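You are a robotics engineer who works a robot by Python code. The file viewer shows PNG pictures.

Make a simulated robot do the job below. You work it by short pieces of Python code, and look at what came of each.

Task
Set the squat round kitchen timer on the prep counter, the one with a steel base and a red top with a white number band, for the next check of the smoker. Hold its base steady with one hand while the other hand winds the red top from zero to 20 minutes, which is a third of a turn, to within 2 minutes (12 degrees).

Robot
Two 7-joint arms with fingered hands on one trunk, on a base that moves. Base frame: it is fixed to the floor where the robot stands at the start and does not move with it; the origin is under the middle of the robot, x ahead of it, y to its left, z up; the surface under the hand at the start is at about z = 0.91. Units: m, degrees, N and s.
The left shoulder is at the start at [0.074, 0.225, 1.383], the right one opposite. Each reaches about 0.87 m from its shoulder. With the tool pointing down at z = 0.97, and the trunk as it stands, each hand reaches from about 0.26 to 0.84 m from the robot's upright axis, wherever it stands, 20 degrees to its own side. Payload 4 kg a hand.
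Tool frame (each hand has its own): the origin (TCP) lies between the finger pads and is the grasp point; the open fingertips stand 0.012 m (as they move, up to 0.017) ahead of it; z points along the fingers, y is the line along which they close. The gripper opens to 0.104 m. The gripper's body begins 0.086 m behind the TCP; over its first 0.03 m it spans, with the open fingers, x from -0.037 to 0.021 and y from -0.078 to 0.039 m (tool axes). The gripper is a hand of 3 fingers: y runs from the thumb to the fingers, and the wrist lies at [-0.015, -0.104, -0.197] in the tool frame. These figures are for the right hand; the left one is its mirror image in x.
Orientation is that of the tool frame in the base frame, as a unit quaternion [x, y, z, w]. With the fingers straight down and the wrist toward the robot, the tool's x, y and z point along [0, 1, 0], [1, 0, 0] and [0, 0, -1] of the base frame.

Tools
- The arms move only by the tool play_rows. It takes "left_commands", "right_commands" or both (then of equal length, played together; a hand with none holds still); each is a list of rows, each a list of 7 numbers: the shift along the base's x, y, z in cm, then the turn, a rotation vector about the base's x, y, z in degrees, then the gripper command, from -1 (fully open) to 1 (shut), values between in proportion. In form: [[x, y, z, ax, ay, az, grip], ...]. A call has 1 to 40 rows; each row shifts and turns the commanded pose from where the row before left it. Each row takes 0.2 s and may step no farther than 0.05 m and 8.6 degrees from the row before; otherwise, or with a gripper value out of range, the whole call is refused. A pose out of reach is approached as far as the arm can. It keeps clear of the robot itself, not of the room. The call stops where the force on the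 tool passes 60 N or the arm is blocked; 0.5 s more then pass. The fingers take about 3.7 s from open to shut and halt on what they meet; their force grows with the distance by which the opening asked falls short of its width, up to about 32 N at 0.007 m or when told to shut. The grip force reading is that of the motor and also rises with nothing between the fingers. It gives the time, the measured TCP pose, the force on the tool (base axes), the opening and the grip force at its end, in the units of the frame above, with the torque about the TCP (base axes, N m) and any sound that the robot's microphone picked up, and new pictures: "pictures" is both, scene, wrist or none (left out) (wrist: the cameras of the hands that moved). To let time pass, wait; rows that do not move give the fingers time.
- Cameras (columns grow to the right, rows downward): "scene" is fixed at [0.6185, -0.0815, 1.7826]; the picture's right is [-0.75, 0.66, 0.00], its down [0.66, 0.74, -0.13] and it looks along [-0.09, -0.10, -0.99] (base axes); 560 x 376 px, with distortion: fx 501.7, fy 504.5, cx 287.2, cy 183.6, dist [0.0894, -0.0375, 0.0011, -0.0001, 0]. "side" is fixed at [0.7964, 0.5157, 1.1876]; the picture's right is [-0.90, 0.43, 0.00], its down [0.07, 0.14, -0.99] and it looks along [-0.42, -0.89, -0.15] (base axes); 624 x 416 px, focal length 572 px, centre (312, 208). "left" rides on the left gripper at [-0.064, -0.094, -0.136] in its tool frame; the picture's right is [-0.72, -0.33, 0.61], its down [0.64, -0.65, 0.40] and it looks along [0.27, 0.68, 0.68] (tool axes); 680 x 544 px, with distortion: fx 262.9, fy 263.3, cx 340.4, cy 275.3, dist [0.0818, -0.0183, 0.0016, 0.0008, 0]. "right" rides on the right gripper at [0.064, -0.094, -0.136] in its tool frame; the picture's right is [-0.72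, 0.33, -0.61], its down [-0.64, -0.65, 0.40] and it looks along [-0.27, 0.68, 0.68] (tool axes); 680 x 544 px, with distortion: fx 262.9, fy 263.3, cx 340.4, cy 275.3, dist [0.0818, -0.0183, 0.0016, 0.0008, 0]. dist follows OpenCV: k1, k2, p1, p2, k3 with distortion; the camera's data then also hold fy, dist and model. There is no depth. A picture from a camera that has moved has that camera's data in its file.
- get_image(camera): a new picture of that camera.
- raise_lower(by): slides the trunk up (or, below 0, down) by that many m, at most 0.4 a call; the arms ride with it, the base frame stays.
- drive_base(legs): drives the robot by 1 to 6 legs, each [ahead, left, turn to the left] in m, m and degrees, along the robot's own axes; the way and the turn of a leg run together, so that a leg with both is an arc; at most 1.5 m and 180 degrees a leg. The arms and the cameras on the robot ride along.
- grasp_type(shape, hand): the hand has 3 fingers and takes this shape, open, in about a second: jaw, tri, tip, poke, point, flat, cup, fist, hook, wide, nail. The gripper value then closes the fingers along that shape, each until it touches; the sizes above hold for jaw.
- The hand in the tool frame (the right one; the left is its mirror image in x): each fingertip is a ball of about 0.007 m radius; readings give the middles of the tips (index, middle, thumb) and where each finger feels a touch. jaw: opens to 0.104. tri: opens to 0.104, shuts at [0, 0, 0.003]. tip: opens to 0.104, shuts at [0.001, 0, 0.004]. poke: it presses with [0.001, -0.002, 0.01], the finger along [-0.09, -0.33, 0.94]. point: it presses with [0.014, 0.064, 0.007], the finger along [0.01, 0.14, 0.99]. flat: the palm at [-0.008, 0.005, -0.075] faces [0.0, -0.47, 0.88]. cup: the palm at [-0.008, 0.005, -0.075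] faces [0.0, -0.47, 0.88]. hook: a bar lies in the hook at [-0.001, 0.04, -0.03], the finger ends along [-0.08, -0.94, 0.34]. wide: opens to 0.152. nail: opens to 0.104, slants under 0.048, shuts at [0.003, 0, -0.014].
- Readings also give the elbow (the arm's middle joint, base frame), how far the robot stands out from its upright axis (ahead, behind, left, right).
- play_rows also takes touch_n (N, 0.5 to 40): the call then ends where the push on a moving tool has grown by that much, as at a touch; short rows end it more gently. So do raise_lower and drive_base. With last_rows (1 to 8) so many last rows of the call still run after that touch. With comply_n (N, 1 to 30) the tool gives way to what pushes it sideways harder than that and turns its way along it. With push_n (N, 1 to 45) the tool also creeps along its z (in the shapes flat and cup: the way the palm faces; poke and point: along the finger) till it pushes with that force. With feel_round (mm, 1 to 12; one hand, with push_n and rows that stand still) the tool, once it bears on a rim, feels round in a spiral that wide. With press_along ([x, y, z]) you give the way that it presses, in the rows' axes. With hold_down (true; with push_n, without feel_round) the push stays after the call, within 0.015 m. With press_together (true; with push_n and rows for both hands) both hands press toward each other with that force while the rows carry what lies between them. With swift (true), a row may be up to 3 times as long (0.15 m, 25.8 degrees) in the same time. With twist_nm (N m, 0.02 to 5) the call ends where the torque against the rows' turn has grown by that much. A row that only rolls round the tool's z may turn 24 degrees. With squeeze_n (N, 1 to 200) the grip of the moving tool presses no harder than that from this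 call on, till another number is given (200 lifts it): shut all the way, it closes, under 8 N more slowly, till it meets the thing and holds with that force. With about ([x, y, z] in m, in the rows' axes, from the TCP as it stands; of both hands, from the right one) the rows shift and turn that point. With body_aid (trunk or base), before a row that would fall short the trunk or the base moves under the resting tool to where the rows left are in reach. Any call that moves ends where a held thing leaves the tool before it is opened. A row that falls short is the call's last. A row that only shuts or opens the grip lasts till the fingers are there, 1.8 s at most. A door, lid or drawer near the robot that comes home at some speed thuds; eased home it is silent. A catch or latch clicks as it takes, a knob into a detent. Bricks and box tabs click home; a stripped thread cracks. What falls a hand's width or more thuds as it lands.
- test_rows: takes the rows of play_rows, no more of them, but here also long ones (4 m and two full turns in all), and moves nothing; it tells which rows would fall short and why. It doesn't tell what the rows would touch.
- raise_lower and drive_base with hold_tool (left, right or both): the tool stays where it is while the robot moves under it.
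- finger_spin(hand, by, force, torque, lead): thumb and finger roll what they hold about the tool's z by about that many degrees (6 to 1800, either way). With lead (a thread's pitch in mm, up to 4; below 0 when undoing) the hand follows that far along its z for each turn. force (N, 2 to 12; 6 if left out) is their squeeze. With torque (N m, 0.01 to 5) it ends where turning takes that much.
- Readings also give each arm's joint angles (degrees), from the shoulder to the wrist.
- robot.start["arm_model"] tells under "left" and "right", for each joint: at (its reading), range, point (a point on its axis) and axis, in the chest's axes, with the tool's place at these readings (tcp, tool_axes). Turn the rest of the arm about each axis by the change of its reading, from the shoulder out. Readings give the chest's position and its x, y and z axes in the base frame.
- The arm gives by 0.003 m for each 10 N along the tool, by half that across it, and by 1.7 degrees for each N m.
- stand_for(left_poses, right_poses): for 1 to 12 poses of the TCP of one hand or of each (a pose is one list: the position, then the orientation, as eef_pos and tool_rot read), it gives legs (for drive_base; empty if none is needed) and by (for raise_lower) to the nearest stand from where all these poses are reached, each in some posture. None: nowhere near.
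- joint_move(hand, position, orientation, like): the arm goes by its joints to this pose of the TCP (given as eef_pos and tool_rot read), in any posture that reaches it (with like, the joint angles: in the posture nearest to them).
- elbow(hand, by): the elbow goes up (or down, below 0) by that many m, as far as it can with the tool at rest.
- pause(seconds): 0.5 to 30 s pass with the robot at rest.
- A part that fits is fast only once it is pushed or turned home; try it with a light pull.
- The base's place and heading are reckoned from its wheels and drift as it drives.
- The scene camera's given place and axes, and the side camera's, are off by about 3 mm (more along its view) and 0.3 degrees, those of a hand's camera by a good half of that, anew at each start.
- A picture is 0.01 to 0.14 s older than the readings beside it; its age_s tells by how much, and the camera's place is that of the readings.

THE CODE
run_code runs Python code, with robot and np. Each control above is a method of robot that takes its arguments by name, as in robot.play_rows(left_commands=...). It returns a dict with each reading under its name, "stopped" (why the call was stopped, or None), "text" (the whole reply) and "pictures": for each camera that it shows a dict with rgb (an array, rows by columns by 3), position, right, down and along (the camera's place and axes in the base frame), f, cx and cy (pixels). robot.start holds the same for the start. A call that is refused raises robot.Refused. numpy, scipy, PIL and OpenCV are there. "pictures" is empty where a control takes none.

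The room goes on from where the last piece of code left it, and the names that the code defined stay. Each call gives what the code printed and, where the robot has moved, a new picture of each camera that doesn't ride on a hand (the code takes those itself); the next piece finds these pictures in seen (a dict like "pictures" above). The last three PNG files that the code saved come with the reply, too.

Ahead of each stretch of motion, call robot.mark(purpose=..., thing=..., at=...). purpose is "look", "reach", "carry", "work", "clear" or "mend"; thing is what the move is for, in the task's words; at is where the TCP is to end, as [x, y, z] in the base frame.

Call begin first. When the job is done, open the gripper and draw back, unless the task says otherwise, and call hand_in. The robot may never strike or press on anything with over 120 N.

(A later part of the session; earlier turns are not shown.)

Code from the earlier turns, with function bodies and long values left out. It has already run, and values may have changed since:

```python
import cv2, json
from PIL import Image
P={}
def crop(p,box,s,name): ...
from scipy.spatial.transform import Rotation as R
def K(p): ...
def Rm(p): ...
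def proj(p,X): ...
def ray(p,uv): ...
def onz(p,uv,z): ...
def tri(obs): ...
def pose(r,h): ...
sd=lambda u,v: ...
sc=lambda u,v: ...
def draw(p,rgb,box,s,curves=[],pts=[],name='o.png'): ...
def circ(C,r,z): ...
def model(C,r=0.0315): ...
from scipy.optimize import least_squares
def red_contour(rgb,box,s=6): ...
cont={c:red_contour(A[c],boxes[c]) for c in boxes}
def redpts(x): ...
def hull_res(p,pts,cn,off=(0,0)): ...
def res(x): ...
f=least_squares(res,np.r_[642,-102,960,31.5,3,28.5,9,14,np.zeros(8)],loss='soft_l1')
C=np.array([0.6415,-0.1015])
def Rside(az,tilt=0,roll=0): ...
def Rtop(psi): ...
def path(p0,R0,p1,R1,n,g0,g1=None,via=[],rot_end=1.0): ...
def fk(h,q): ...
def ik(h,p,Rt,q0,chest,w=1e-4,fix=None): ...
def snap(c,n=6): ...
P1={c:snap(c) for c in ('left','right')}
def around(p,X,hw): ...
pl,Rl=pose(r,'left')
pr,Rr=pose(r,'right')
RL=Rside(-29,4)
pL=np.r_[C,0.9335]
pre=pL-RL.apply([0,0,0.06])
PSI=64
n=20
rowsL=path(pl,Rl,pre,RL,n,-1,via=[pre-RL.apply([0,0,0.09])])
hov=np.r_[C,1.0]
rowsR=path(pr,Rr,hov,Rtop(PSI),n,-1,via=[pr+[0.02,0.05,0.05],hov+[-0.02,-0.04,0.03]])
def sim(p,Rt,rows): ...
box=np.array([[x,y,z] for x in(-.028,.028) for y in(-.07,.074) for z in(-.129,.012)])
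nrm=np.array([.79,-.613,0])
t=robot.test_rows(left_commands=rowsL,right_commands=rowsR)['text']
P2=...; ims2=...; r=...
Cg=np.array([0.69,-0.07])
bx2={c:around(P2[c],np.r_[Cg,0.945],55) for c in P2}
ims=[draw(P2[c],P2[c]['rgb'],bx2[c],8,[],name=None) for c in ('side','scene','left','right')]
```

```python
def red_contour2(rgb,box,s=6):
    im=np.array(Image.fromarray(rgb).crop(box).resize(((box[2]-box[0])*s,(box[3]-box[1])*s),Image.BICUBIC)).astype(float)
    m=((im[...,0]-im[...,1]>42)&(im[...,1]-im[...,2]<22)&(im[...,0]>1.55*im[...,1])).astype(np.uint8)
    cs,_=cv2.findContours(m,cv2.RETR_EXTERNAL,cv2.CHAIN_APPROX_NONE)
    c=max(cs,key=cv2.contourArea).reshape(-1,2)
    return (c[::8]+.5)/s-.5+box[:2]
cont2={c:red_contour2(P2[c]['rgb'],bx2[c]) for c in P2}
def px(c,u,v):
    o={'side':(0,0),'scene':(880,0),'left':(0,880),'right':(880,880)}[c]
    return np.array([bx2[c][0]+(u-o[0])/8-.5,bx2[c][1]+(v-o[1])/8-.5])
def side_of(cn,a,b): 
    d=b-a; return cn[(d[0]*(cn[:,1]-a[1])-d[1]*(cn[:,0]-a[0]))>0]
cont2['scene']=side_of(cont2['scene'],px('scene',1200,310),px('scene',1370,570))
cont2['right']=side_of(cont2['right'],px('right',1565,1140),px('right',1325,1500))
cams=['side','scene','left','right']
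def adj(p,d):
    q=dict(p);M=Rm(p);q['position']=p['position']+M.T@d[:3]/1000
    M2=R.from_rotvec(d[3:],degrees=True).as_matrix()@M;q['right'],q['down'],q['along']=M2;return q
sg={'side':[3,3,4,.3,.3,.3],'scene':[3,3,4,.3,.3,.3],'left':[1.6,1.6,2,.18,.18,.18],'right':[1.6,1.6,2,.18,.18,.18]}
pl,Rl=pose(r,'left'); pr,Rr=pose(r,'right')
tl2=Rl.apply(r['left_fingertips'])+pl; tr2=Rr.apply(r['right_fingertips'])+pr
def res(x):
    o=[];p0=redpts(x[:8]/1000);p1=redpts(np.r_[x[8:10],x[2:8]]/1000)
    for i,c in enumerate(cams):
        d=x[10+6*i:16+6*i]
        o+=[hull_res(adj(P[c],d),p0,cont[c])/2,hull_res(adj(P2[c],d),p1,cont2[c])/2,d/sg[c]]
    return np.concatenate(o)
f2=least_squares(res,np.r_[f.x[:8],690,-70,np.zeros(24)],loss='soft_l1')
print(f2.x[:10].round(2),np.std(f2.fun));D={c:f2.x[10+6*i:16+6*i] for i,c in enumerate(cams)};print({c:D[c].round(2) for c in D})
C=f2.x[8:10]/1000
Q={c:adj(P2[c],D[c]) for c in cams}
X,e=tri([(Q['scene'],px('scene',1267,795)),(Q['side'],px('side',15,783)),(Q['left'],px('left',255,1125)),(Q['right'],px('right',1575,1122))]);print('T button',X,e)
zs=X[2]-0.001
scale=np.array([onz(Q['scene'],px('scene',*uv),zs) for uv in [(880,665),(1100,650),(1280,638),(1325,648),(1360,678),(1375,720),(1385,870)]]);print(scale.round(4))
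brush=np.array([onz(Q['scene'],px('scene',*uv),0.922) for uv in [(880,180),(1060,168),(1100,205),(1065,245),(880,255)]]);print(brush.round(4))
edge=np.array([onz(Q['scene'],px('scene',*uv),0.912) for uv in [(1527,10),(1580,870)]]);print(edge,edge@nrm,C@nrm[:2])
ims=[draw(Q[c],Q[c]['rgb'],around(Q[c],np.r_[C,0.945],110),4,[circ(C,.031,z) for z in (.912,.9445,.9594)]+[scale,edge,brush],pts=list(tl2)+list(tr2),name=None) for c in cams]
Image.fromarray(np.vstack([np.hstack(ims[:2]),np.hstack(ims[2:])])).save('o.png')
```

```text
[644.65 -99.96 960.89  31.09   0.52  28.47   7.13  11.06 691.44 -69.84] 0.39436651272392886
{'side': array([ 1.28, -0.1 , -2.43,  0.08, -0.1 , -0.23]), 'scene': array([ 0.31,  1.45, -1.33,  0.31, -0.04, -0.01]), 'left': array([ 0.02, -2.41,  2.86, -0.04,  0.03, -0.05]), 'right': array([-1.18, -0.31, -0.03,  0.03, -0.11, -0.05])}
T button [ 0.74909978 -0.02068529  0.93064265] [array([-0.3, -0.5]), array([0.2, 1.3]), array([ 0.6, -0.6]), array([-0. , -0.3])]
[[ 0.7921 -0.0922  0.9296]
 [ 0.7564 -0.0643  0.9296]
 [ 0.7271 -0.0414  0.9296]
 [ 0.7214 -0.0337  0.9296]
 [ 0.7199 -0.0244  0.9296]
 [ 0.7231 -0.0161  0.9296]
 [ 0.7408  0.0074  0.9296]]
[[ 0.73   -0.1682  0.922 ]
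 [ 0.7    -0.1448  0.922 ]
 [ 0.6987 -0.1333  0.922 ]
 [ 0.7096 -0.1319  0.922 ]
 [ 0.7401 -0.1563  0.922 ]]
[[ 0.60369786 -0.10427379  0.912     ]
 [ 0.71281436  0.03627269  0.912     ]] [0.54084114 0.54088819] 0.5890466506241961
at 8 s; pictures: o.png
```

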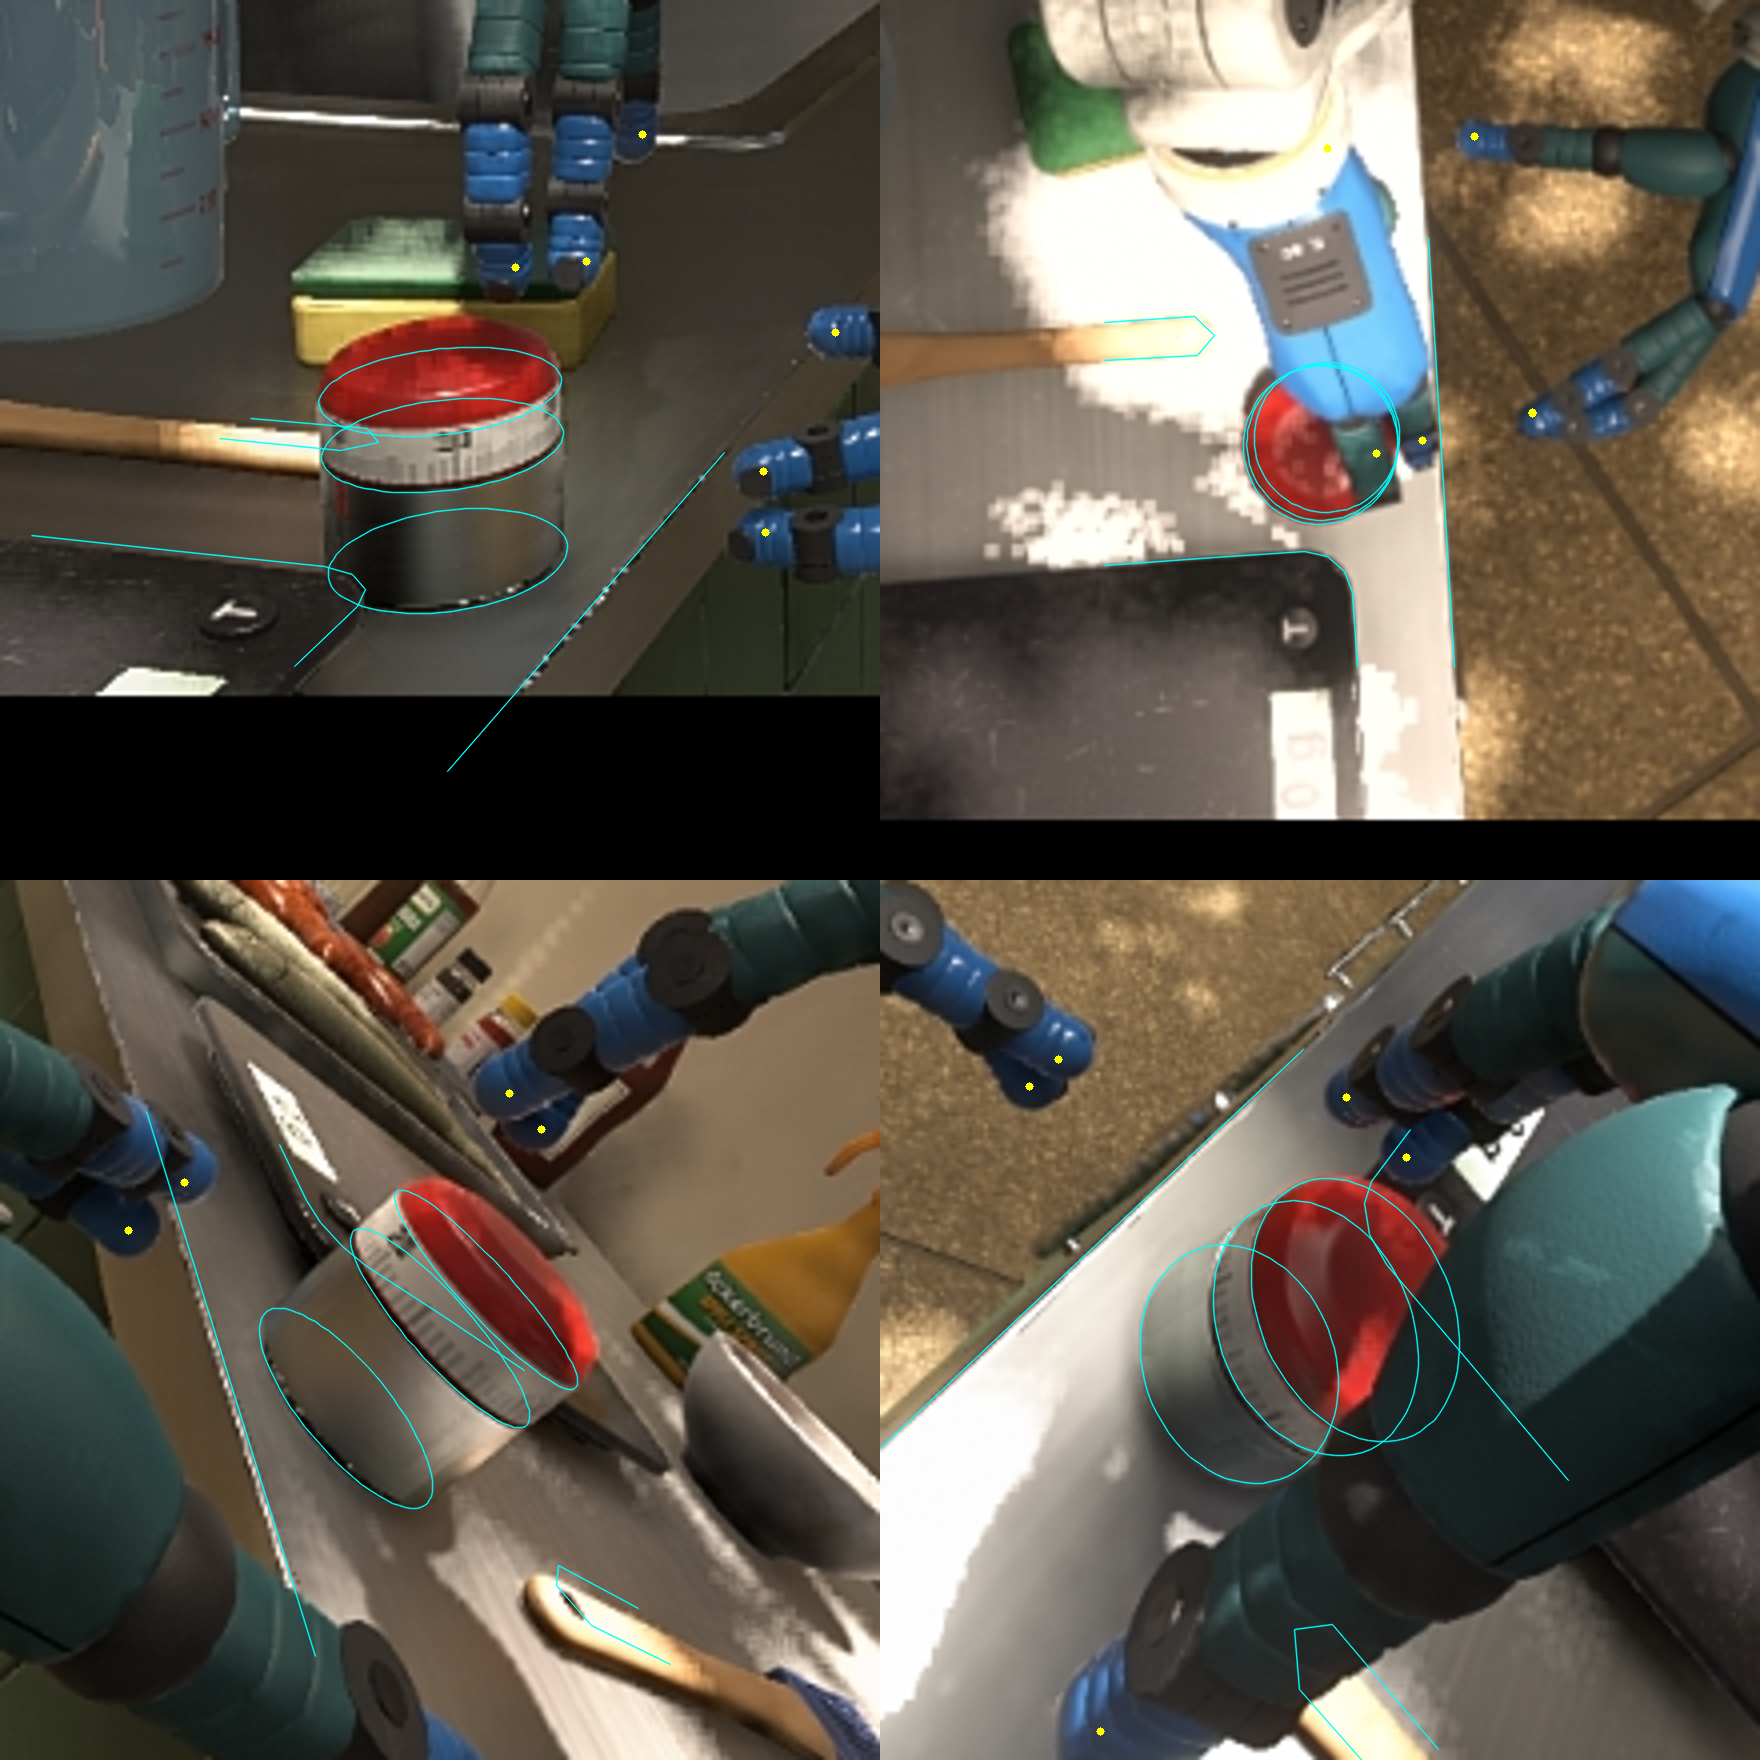

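```python
for az in (-10,-13,-16):
    for tilt in (3,6,9,12):
        RL=Rside(az,tilt); pL=np.r_[C,0.933]-RL.apply([0,0,0.003])
        pre=pL-RL.apply([0,0,0.035])
        rows=path(pl,Rl,pre,RL,6,-1)+path(pre,RL,pL,RL,4,-1)+[list(RL.apply([0,0,0.5]))+[0,0,0,-1]]*4
        print(az,tilt,robot.test_rows(left_commands=rows)['text'].split('\n')[0][:250])
for psi in (65,80):
    rows=path(pr,Rr,np.r_[C,1.0],Rtop(psi),6,-1)+[[0,0,-4,0,0,0,-1]]+[[0,0,0,0,0,-8,-1]]*17+[[0,0,4,0,0,0,-1]]*3
    print(psi,robot.test_rows(right_commands=rows)['text'].split('\n')[0][:250])
```

```text
-10 3 left hand would fall short: row 6, 7, 8, 9, 10, 11, 12, 13, 14 (row 6: the arm would meet the robot's body; short by 0.005 m and 1.0 degrees; another posture of the arm reaches the last pose; with body_aid the robot looks for a place from which the r
-10 6 left hand would fall short: row 9, 10, 11, 12, 13, 14 (row 9: the arm would meet the robot's body; short by 0.011 m and 0.0 degrees; another posture of the arm reaches the last pose; with body_aid the robot looks for a place from which the rows are i
-10 9 left hand would fall short: row 13, 14 (row 13: the arm would meet the robot's body; short by 0.003 m and 0.0 degrees; the last pose is in reach with the trunk moved by -0.05 m; with body_aid the robot looks for a place from which the rows are in rea
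-10 12 every row is in reach
-13 3 left hand would fall short: row 7, 8, 9, 10, 11, 12, 13, 14 (row 7: the arm would meet the robot's body; short by 0.003 m and 0.0 degrees; another posture of the arm reaches the last pose; with body_aid the robot looks for a place from which the rows
-13 6 left hand would fall short: row 11, 12, 13, 14 (row 11: the arm would meet the robot's body; short by 0.004 m and 0.0 degrees; the last pose is in reach with the trunk moved by -0.05 m; with body_aid the robot looks for a place from which the rows ar
-13 9 every row is in reach
-13 12 every row is in reach
-16 3 left hand would fall short: row 9, 10, 11, 12, 13, 14 (row 9: the arm would meet the robot's body; short by 0.012 m and 0.0 degrees; another posture of the arm reaches the last pose; with body_aid the robot looks for a place from which the rows are i
-16 6 left hand would fall short: row 14 (row 14: the arm would meet the robot's body; short by 0.005 m and 0.0 degrees; the last pose is in reach with the trunk moved by -0.05 m; with body_aid the robot looks for a place from which the rows are in reach)
-16 9 every row is in reach
-16 12 every row is in reach
65 every row is in reach
80 every row is in reach
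at 8 s; pictures: scene, side
```

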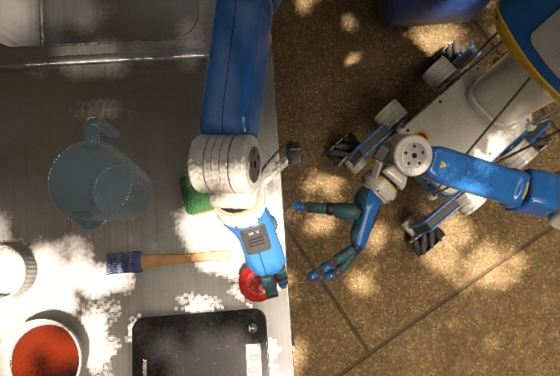

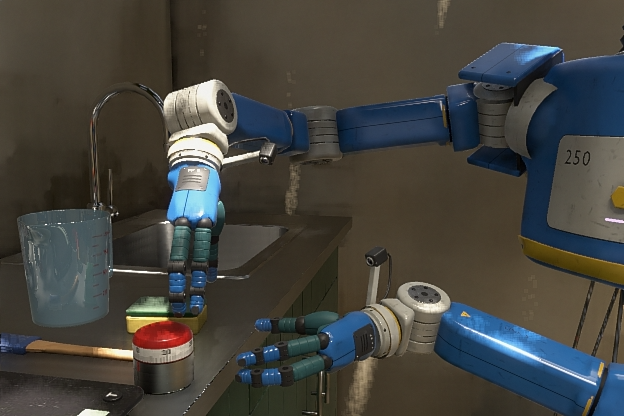

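```python
RL=Rside(-14.5,7); pL=np.r_[C,0.9325]-RL.apply([0,0,0.0025])
PSI=73
g=lambda w:1-2*w/0.104
n=12
rowsL=path(pl,Rl,pL,RL,n,-1,g(0.088),via=[pL-RL.apply([0,0,0.07])],rot_end=0.7)
rowsR=path(pr,Rr,np.r_[C,0.995],Rtop(PSI),n,-1,g(0.088))
for (p,Rt),w in zip(sim(pl,Rl,rowsL),rowsL):
    h=(1-w[6])/2*.104/2+.007
    T=Rt.apply([[-.0056,h,.004],[.0107,h,.004],[0,-h,.003]])+p
    print((np.linalg.norm(T[:,:2]-C,axis=1)-.031-.0075).round(3),(T[1,2]-.0075).round(4),(np.linalg.norm(scale[:,:2]-T[1,:2],axis=1).min()-.008).round(3))
t=robot.test_rows(left_commands=rowsL,right_commands=rowsR)['text'];print(t)
def look(hw=110,s=4,extra=[]):
    global Q
    Q={c:adj(snap(c),D[c]) for c in cams}
    T=[]
    for h in ('left','right'):
        p,Rt=pose(r,h);T+=list(Rt.apply(r[h+'_fingertips'])+p)
    T=np.array(T);d=T[:,:2]-C
    print('tips r,az,z');print(np.c_[np.linalg.norm(d,axis=1),np.degrees(np.arctan2(d[:,1],d[:,0])),T[:,2]].round(4))
    ims=[draw(Q[c],Q[c]['rgb'],around(Q[c],np.r_[C,0.945],hw if c in('left','right') else hw//2),s if c in('left','right') else 2*s,[circ(C,.031,z) for z in (.913,.9455,.9609)]+extra,pts=list(T),name=None) for c in cams]
    Image.fromarray(np.vstack([np.hstack(ims[:2]),np.hstack(ims[2:])])).save('o.png')
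if 'every row is in reach' in t and 'fall short' not in t:
    robot.mark(purpose="reach",thing="the timer's steel base",at=pL.tolist())
    r=robot.play_rows(left_commands=rowsL,right_commands=rowsR)
    print(r['text']);print(pL);look()
```

```text
[0.048 0.049 0.099] 0.9183 0.092
[0.047 0.048 0.093] 0.9187 0.09
[0.046 0.047 0.085] 0.9191 0.086
[0.043 0.045 0.074] 0.9195 0.081
[0.039 0.041 0.061] 0.9196 0.074
[0.034 0.035 0.049] 0.9194 0.064
[0.028 0.029 0.036] 0.9187 0.053
[0.022 0.023 0.026] 0.9177 0.041
[0.017 0.018 0.019] 0.9165 0.029
[0.014 0.015 0.015] 0.9154 0.018
[0.013 0.013 0.013] 0.9145 0.011
[0.013 0.013 0.013] 0.9142 0.008
every row is in reach
left fingertips at the last pose, as now bent (base frame): [[0.707, -0.015, 0.94], [0.706, -0.014, 0.923], [0.676, -0.128, 0.934]]
right fingertips at the last pose, as now bent (base frame): [[0.704, -0.012, 0.993], [0.721, -0.016, 0.992], [0.675, -0.126, 0.993]]
clock: 10.7
left_eef_pos: [0.6885, -0.0694, 0.9339]
left_tool_rot: [0.093, 0.743, -0.084, 0.658]
left_wrist_force: [-0.4, 0.2, 0.4]
left_moment: [0.01, 0.03, -0.01]
left_finger_gap: 0.0879
left_finger_force: 0.1
left_shape: jaw
left_fingertips: [[-0.0055, 0.0501, 0.0033], [0.0117, 0.0513, 0.0035], [-0.0004, -0.0508, 0.003]]
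left_joint angles: [40.0, -6.8, -47.5, 64.1, -58.3, -79.8, 172.4]
left_elbow: [0.2795, 0.1372, 0.9559]
right_eef_pos: [0.692, -0.0693, 0.9958]
right_tool_rot: [0.151, 0.989, 0.002, 0.001]
right_wrist_force: [0.3, 1.1, 1.0]
right_moment: [-0.05, 0.05, 0.0]
right_finger_gap: 0.0889
right_finger_force: 0.2
right_shape: jaw
right_fingertips: [[0.006, 0.0503, 0.0044], [-0.0109, 0.0512, 0.0044], [0.0001, -0.0522, 0.0029]]
right_joint angles: [73.3, 37.2, -54.1, 59.9, 99.2, -68.4, -42.3]
right_elbow: [0.3932, -0.3241, 1.1626]
left joints allow a turn about the tool's z of: [250.0, 0.0]
right joints allow a turn about the tool's z of: [160.0, -30.0]
trunk travel left (down, up): [-0.607, 0.333]
robot x, y, heading: [-0.0016, 0.0004, 0.1]
stands out: [0.739, 0.332, 0.296, 0.403]
chest position: [0.0035, -0.0004, 1.1907]
chest axes: [[1.0, 0.0, -0.0032], [0.0, 1.0, 0.0011], [0.0032, -0.0011, 1.0]]
[ 0.68903464 -0.06921795  0.93280467]
tips r,az,z
[[   0.0498   74.4743    0.9388]
 [   0.051    76.6084    0.9217]
 [   0.0511 -104.3114    0.9341]
 [   0.0513   78.9239    0.9916]
 [   0.0531   60.374     0.9916]
 [   0.0515 -107.0495    0.9927]]
at 11 s; pictures: scene, side, o.png
```

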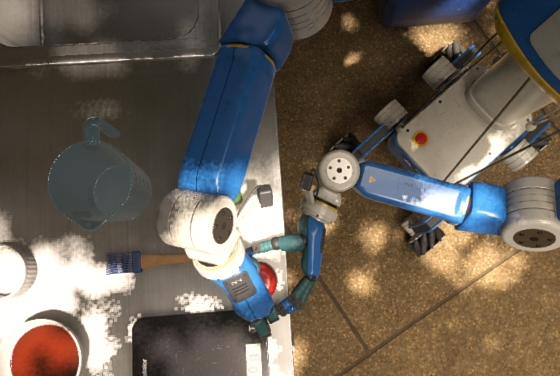

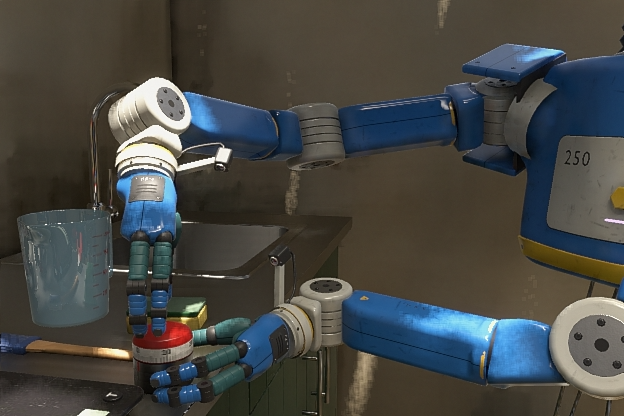

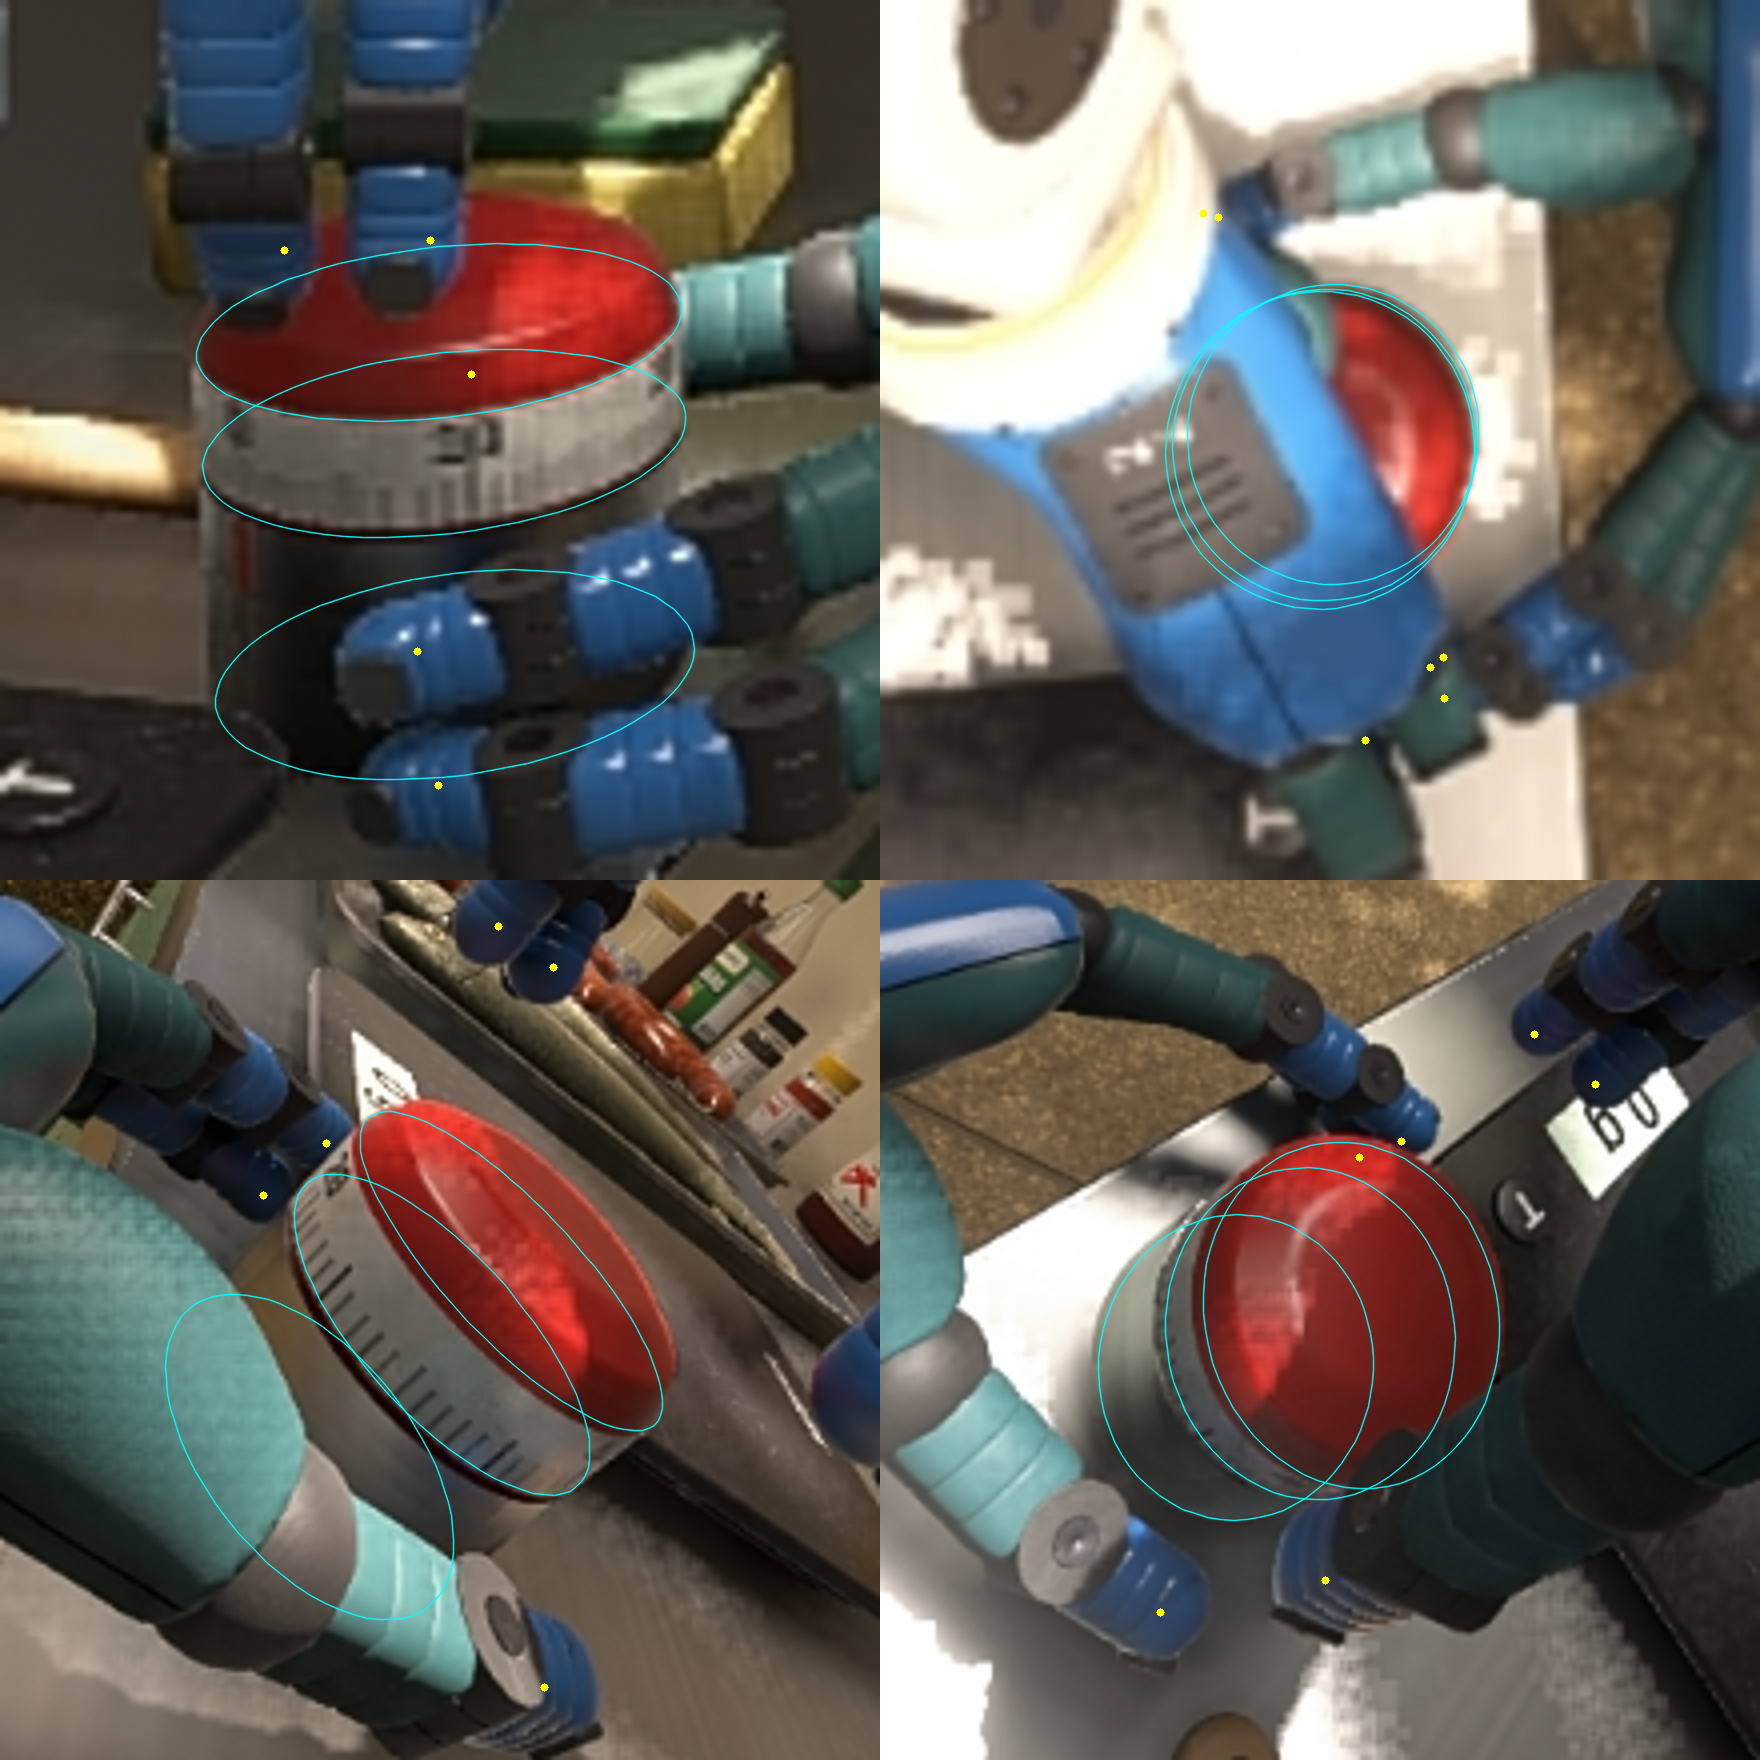

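```python
robot.mark(purpose="reach",thing="the timer's steel base",at=list(r['left_eef_pos']))
r=robot.play_rows(left_commands=[[0,0,0,0,0,0,1]]*2,squeeze_n=25)
print(r['text']);look()
```

```text
clock: 12.7
left_eef_pos: [0.6879, -0.0689, 0.9343]
left_tool_rot: [0.094, 0.742, -0.083, 0.659]
left_wrist_force: [0.4, 0.0, 1.1]
left_mean force: [-0.04, 0.32, 0.06]
left_moment: [0.02, -0.01, 0.01]
left_finger_gap: 0.0528
left_finger_force: 25.1
left_shape: jaw
left_fingertips: [[-0.0045, 0.0333, 0.004], [0.0112, 0.0341, 0.0034], [0.0002, -0.036, 0.003]]
left_touch: [[-0.0058, 0.0292, 0.0044], [0.0114, 0.0289, 0.0034], [0.0, -0.0332, 0.0033]]
left_joint angles: [40.1, -6.9, -47.5, 64.0, -58.3, -79.8, 172.4]
left_elbow: [0.2835, 0.1402, 0.9578]
right_eef_pos: [0.6918, -0.0694, 0.9961]
right_tool_rot: [0.151, 0.989, 0.002, 0.001]
right_wrist_force: [-0.3, 0.6, 0.1]
right_mean force: [0.05, 0.13, -0.11]
right_moment: [0.0, -0.02, 0.04]
right_finger_gap: 0.089
right_finger_force: 0.1
right_shape: jaw
right_fingertips: [[0.006, 0.0503, 0.0044], [-0.0109, 0.0512, 0.0044], [0.0001, -0.0522, 0.0029]]
right_joint angles: [73.3, 37.3, -54.1, 60.0, 99.2, -68.3, -42.2]
right_elbow: [0.3932, -0.3241, 1.1626]
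left joints allow a turn about the tool's z of: [250.0, 0.0]
trunk travel left (down, up): [-0.607, 0.333]
robot x, y, heading: [-0.0016, 0.0004, 0.1]
stands out: [0.738, 0.332, 0.296, 0.403]
chest position: [0.0034, -0.0004, 1.1907]
chest axes: [[1.0, 0.0, -0.0031], [0.0, 1.0, 0.0011], [0.0031, -0.0011, 1.0]]
tips r,az,z
[[   0.0333   74.1454    0.9383]
 [   0.0342   78.2911    0.9228]
 [   0.036  -105.5248    0.9337]
 [   0.0512   79.1222    0.9919]
 [   0.0529   60.5087    0.9919]
 [   0.0517 -107.2291    0.993 ]]
at 13 s; pictures: scene, side, o.png
```

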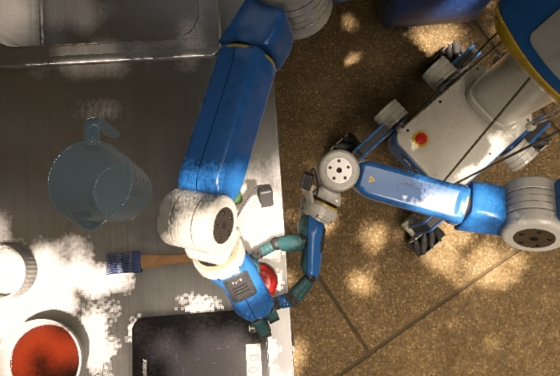

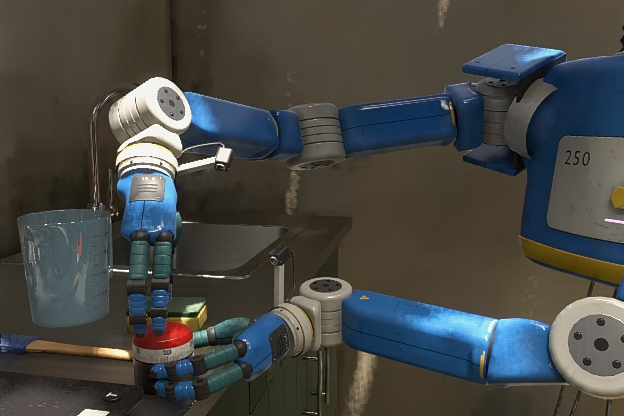

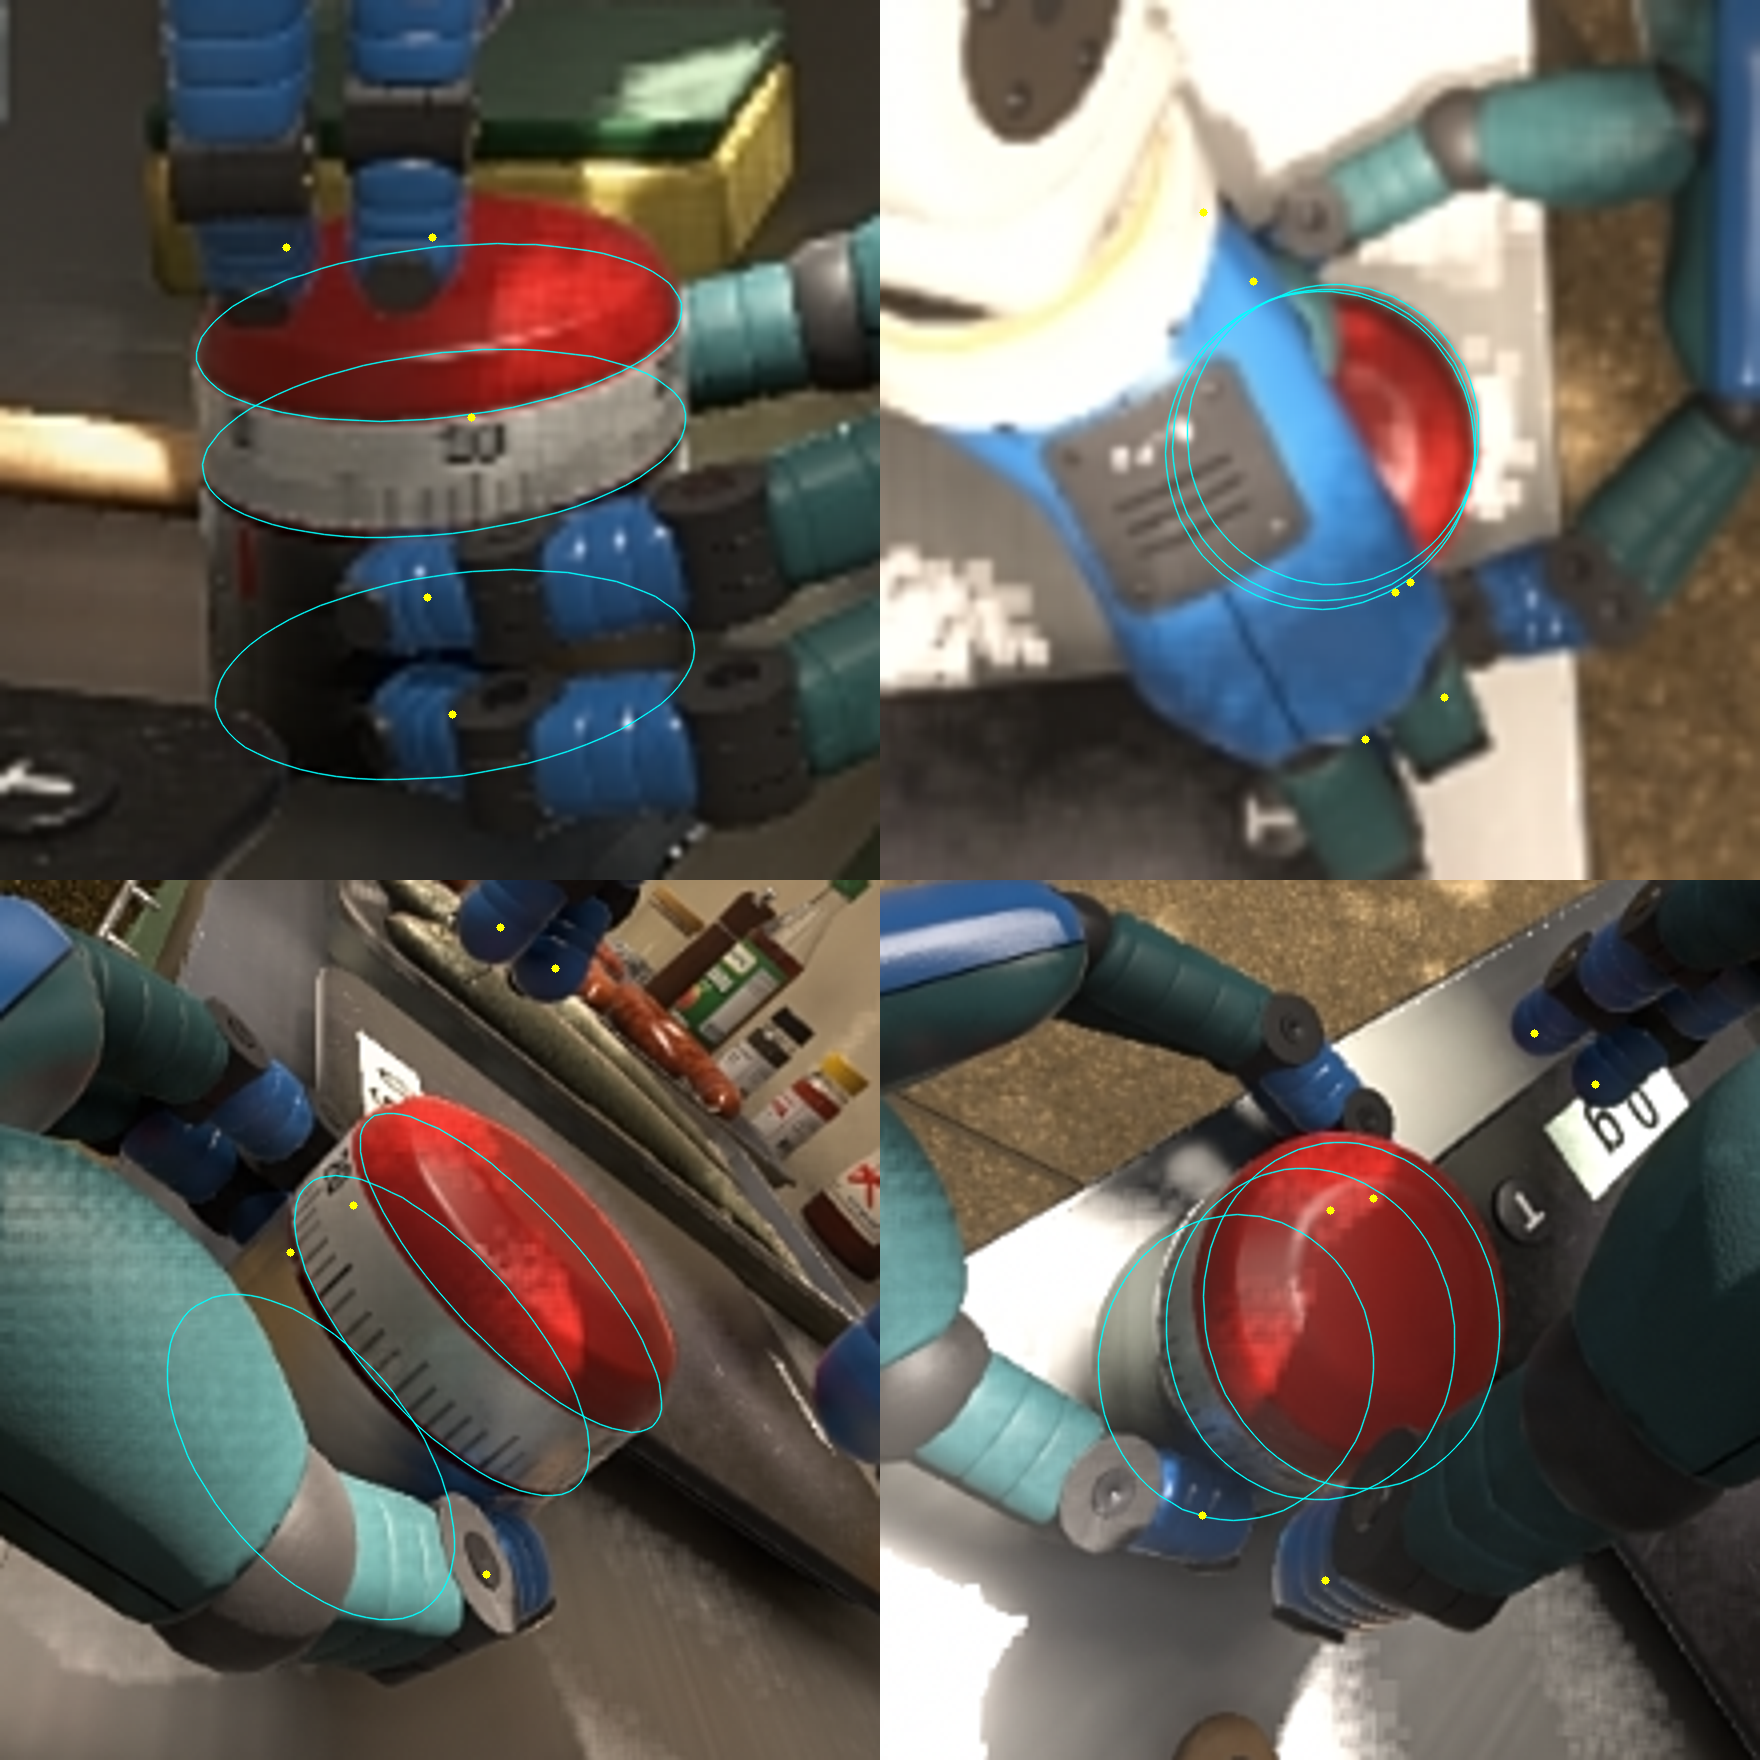

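```python
Qz=Q
pr,Rr=pose(r,'right')
pR=np.array([0.6895,-0.0694,0.9607])
robot.mark(purpose="reach",thing="the timer's red top",at=pR.tolist())
r=robot.play_rows(right_commands=path(pr,Rr,pR,Rtop(PSI),6,g(0.088),g(0.076),via=[pR+[0,0,0.015]]))
print(r['stopped'],r['right_eef_pos'],r['right_wrist_force'],r.get('right_touch'))
if r['stopped'] is None and np.linalg.norm(np.array(r['right_eef_pos'])-pR)<0.002 and np.linalg.norm(r['right_wrist_force'])<3:
    r=robot.play_rows(right_commands=[[0,0,0,0,0,0,1]]*2,squeeze_n=20)
print(r['text']);look()
```

```text
None [0.6896, -0.0692, 0.9587] [-0.6, -0.5, -0.1] None
clock: 14.4
left_eef_pos: [0.6879, -0.0689, 0.9343]
left_tool_rot: [0.094, 0.742, -0.083, 0.659]
left_wrist_force: [0.7, 1.4, 0.1]
left_moment: [0.0, -0.02, -0.01]
left_finger_gap: 0.0513
left_finger_force: 24.8
left_shape: jaw
left_fingertips: [[-0.0045, 0.0333, 0.004], [0.0111, 0.0326, 0.0031], [0.0002, -0.036, 0.003]]
left_touch: [[-0.0046, 0.0295, 0.0035], [0.0113, 0.028, 0.0036], [0.0, -0.0326, 0.0044]]
left_joint angles: [40.1, -6.8, -47.5, 63.9, -58.3, -79.8, 172.4]
left_elbow: [0.2835, 0.1402, 0.9578]
right_eef_pos: [0.6896, -0.0692, 0.9587]
right_tool_rot: [0.147, 0.989, 0.002, 0.001]
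right_wrist_force: [-0.6, -0.5, -0.1]
right_moment: [0.04, -0.01, 0.02]
right_finger_gap: 0.0773
right_finger_force: 0.0
right_shape: jaw
right_fingertips: [[0.0053, 0.045, 0.0035], [-0.011, 0.0438, 0.004], [0.0011, -0.0452, 0.0025]]
right_joint angles: [70.2, 36.1, -54.3, 59.7, 98.1, -66.2, -44.3]
right_elbow: [0.3861, -0.3251, 1.1422]
right joints allow a turn about the tool's z of: [160.0, -30.0]
trunk travel left (down, up): [-0.607, 0.333]
robot x, y, heading: [-0.0016, 0.0004, 0.1]
stands out: [0.736, 0.332, 0.296, 0.403]
chest position: [0.0033, -0.0003, 1.1907]
chest axes: [[1.0, 0.0, -0.003], [0.0, 1.0, 0.001], [0.003, -0.001, 1.0]]
tips r,az,z
[[   0.0333   74.1454    0.9383]
 [   0.0327   78.9155    0.9229]
 [   0.036  -105.5248    0.9337]
 [   0.0457   82.2115    0.9554]
 [   0.0448   61.4266    0.9549]
 [   0.0452 -110.7636    0.956 ]]
at 14 s; pictures: scene, side, o.png
```

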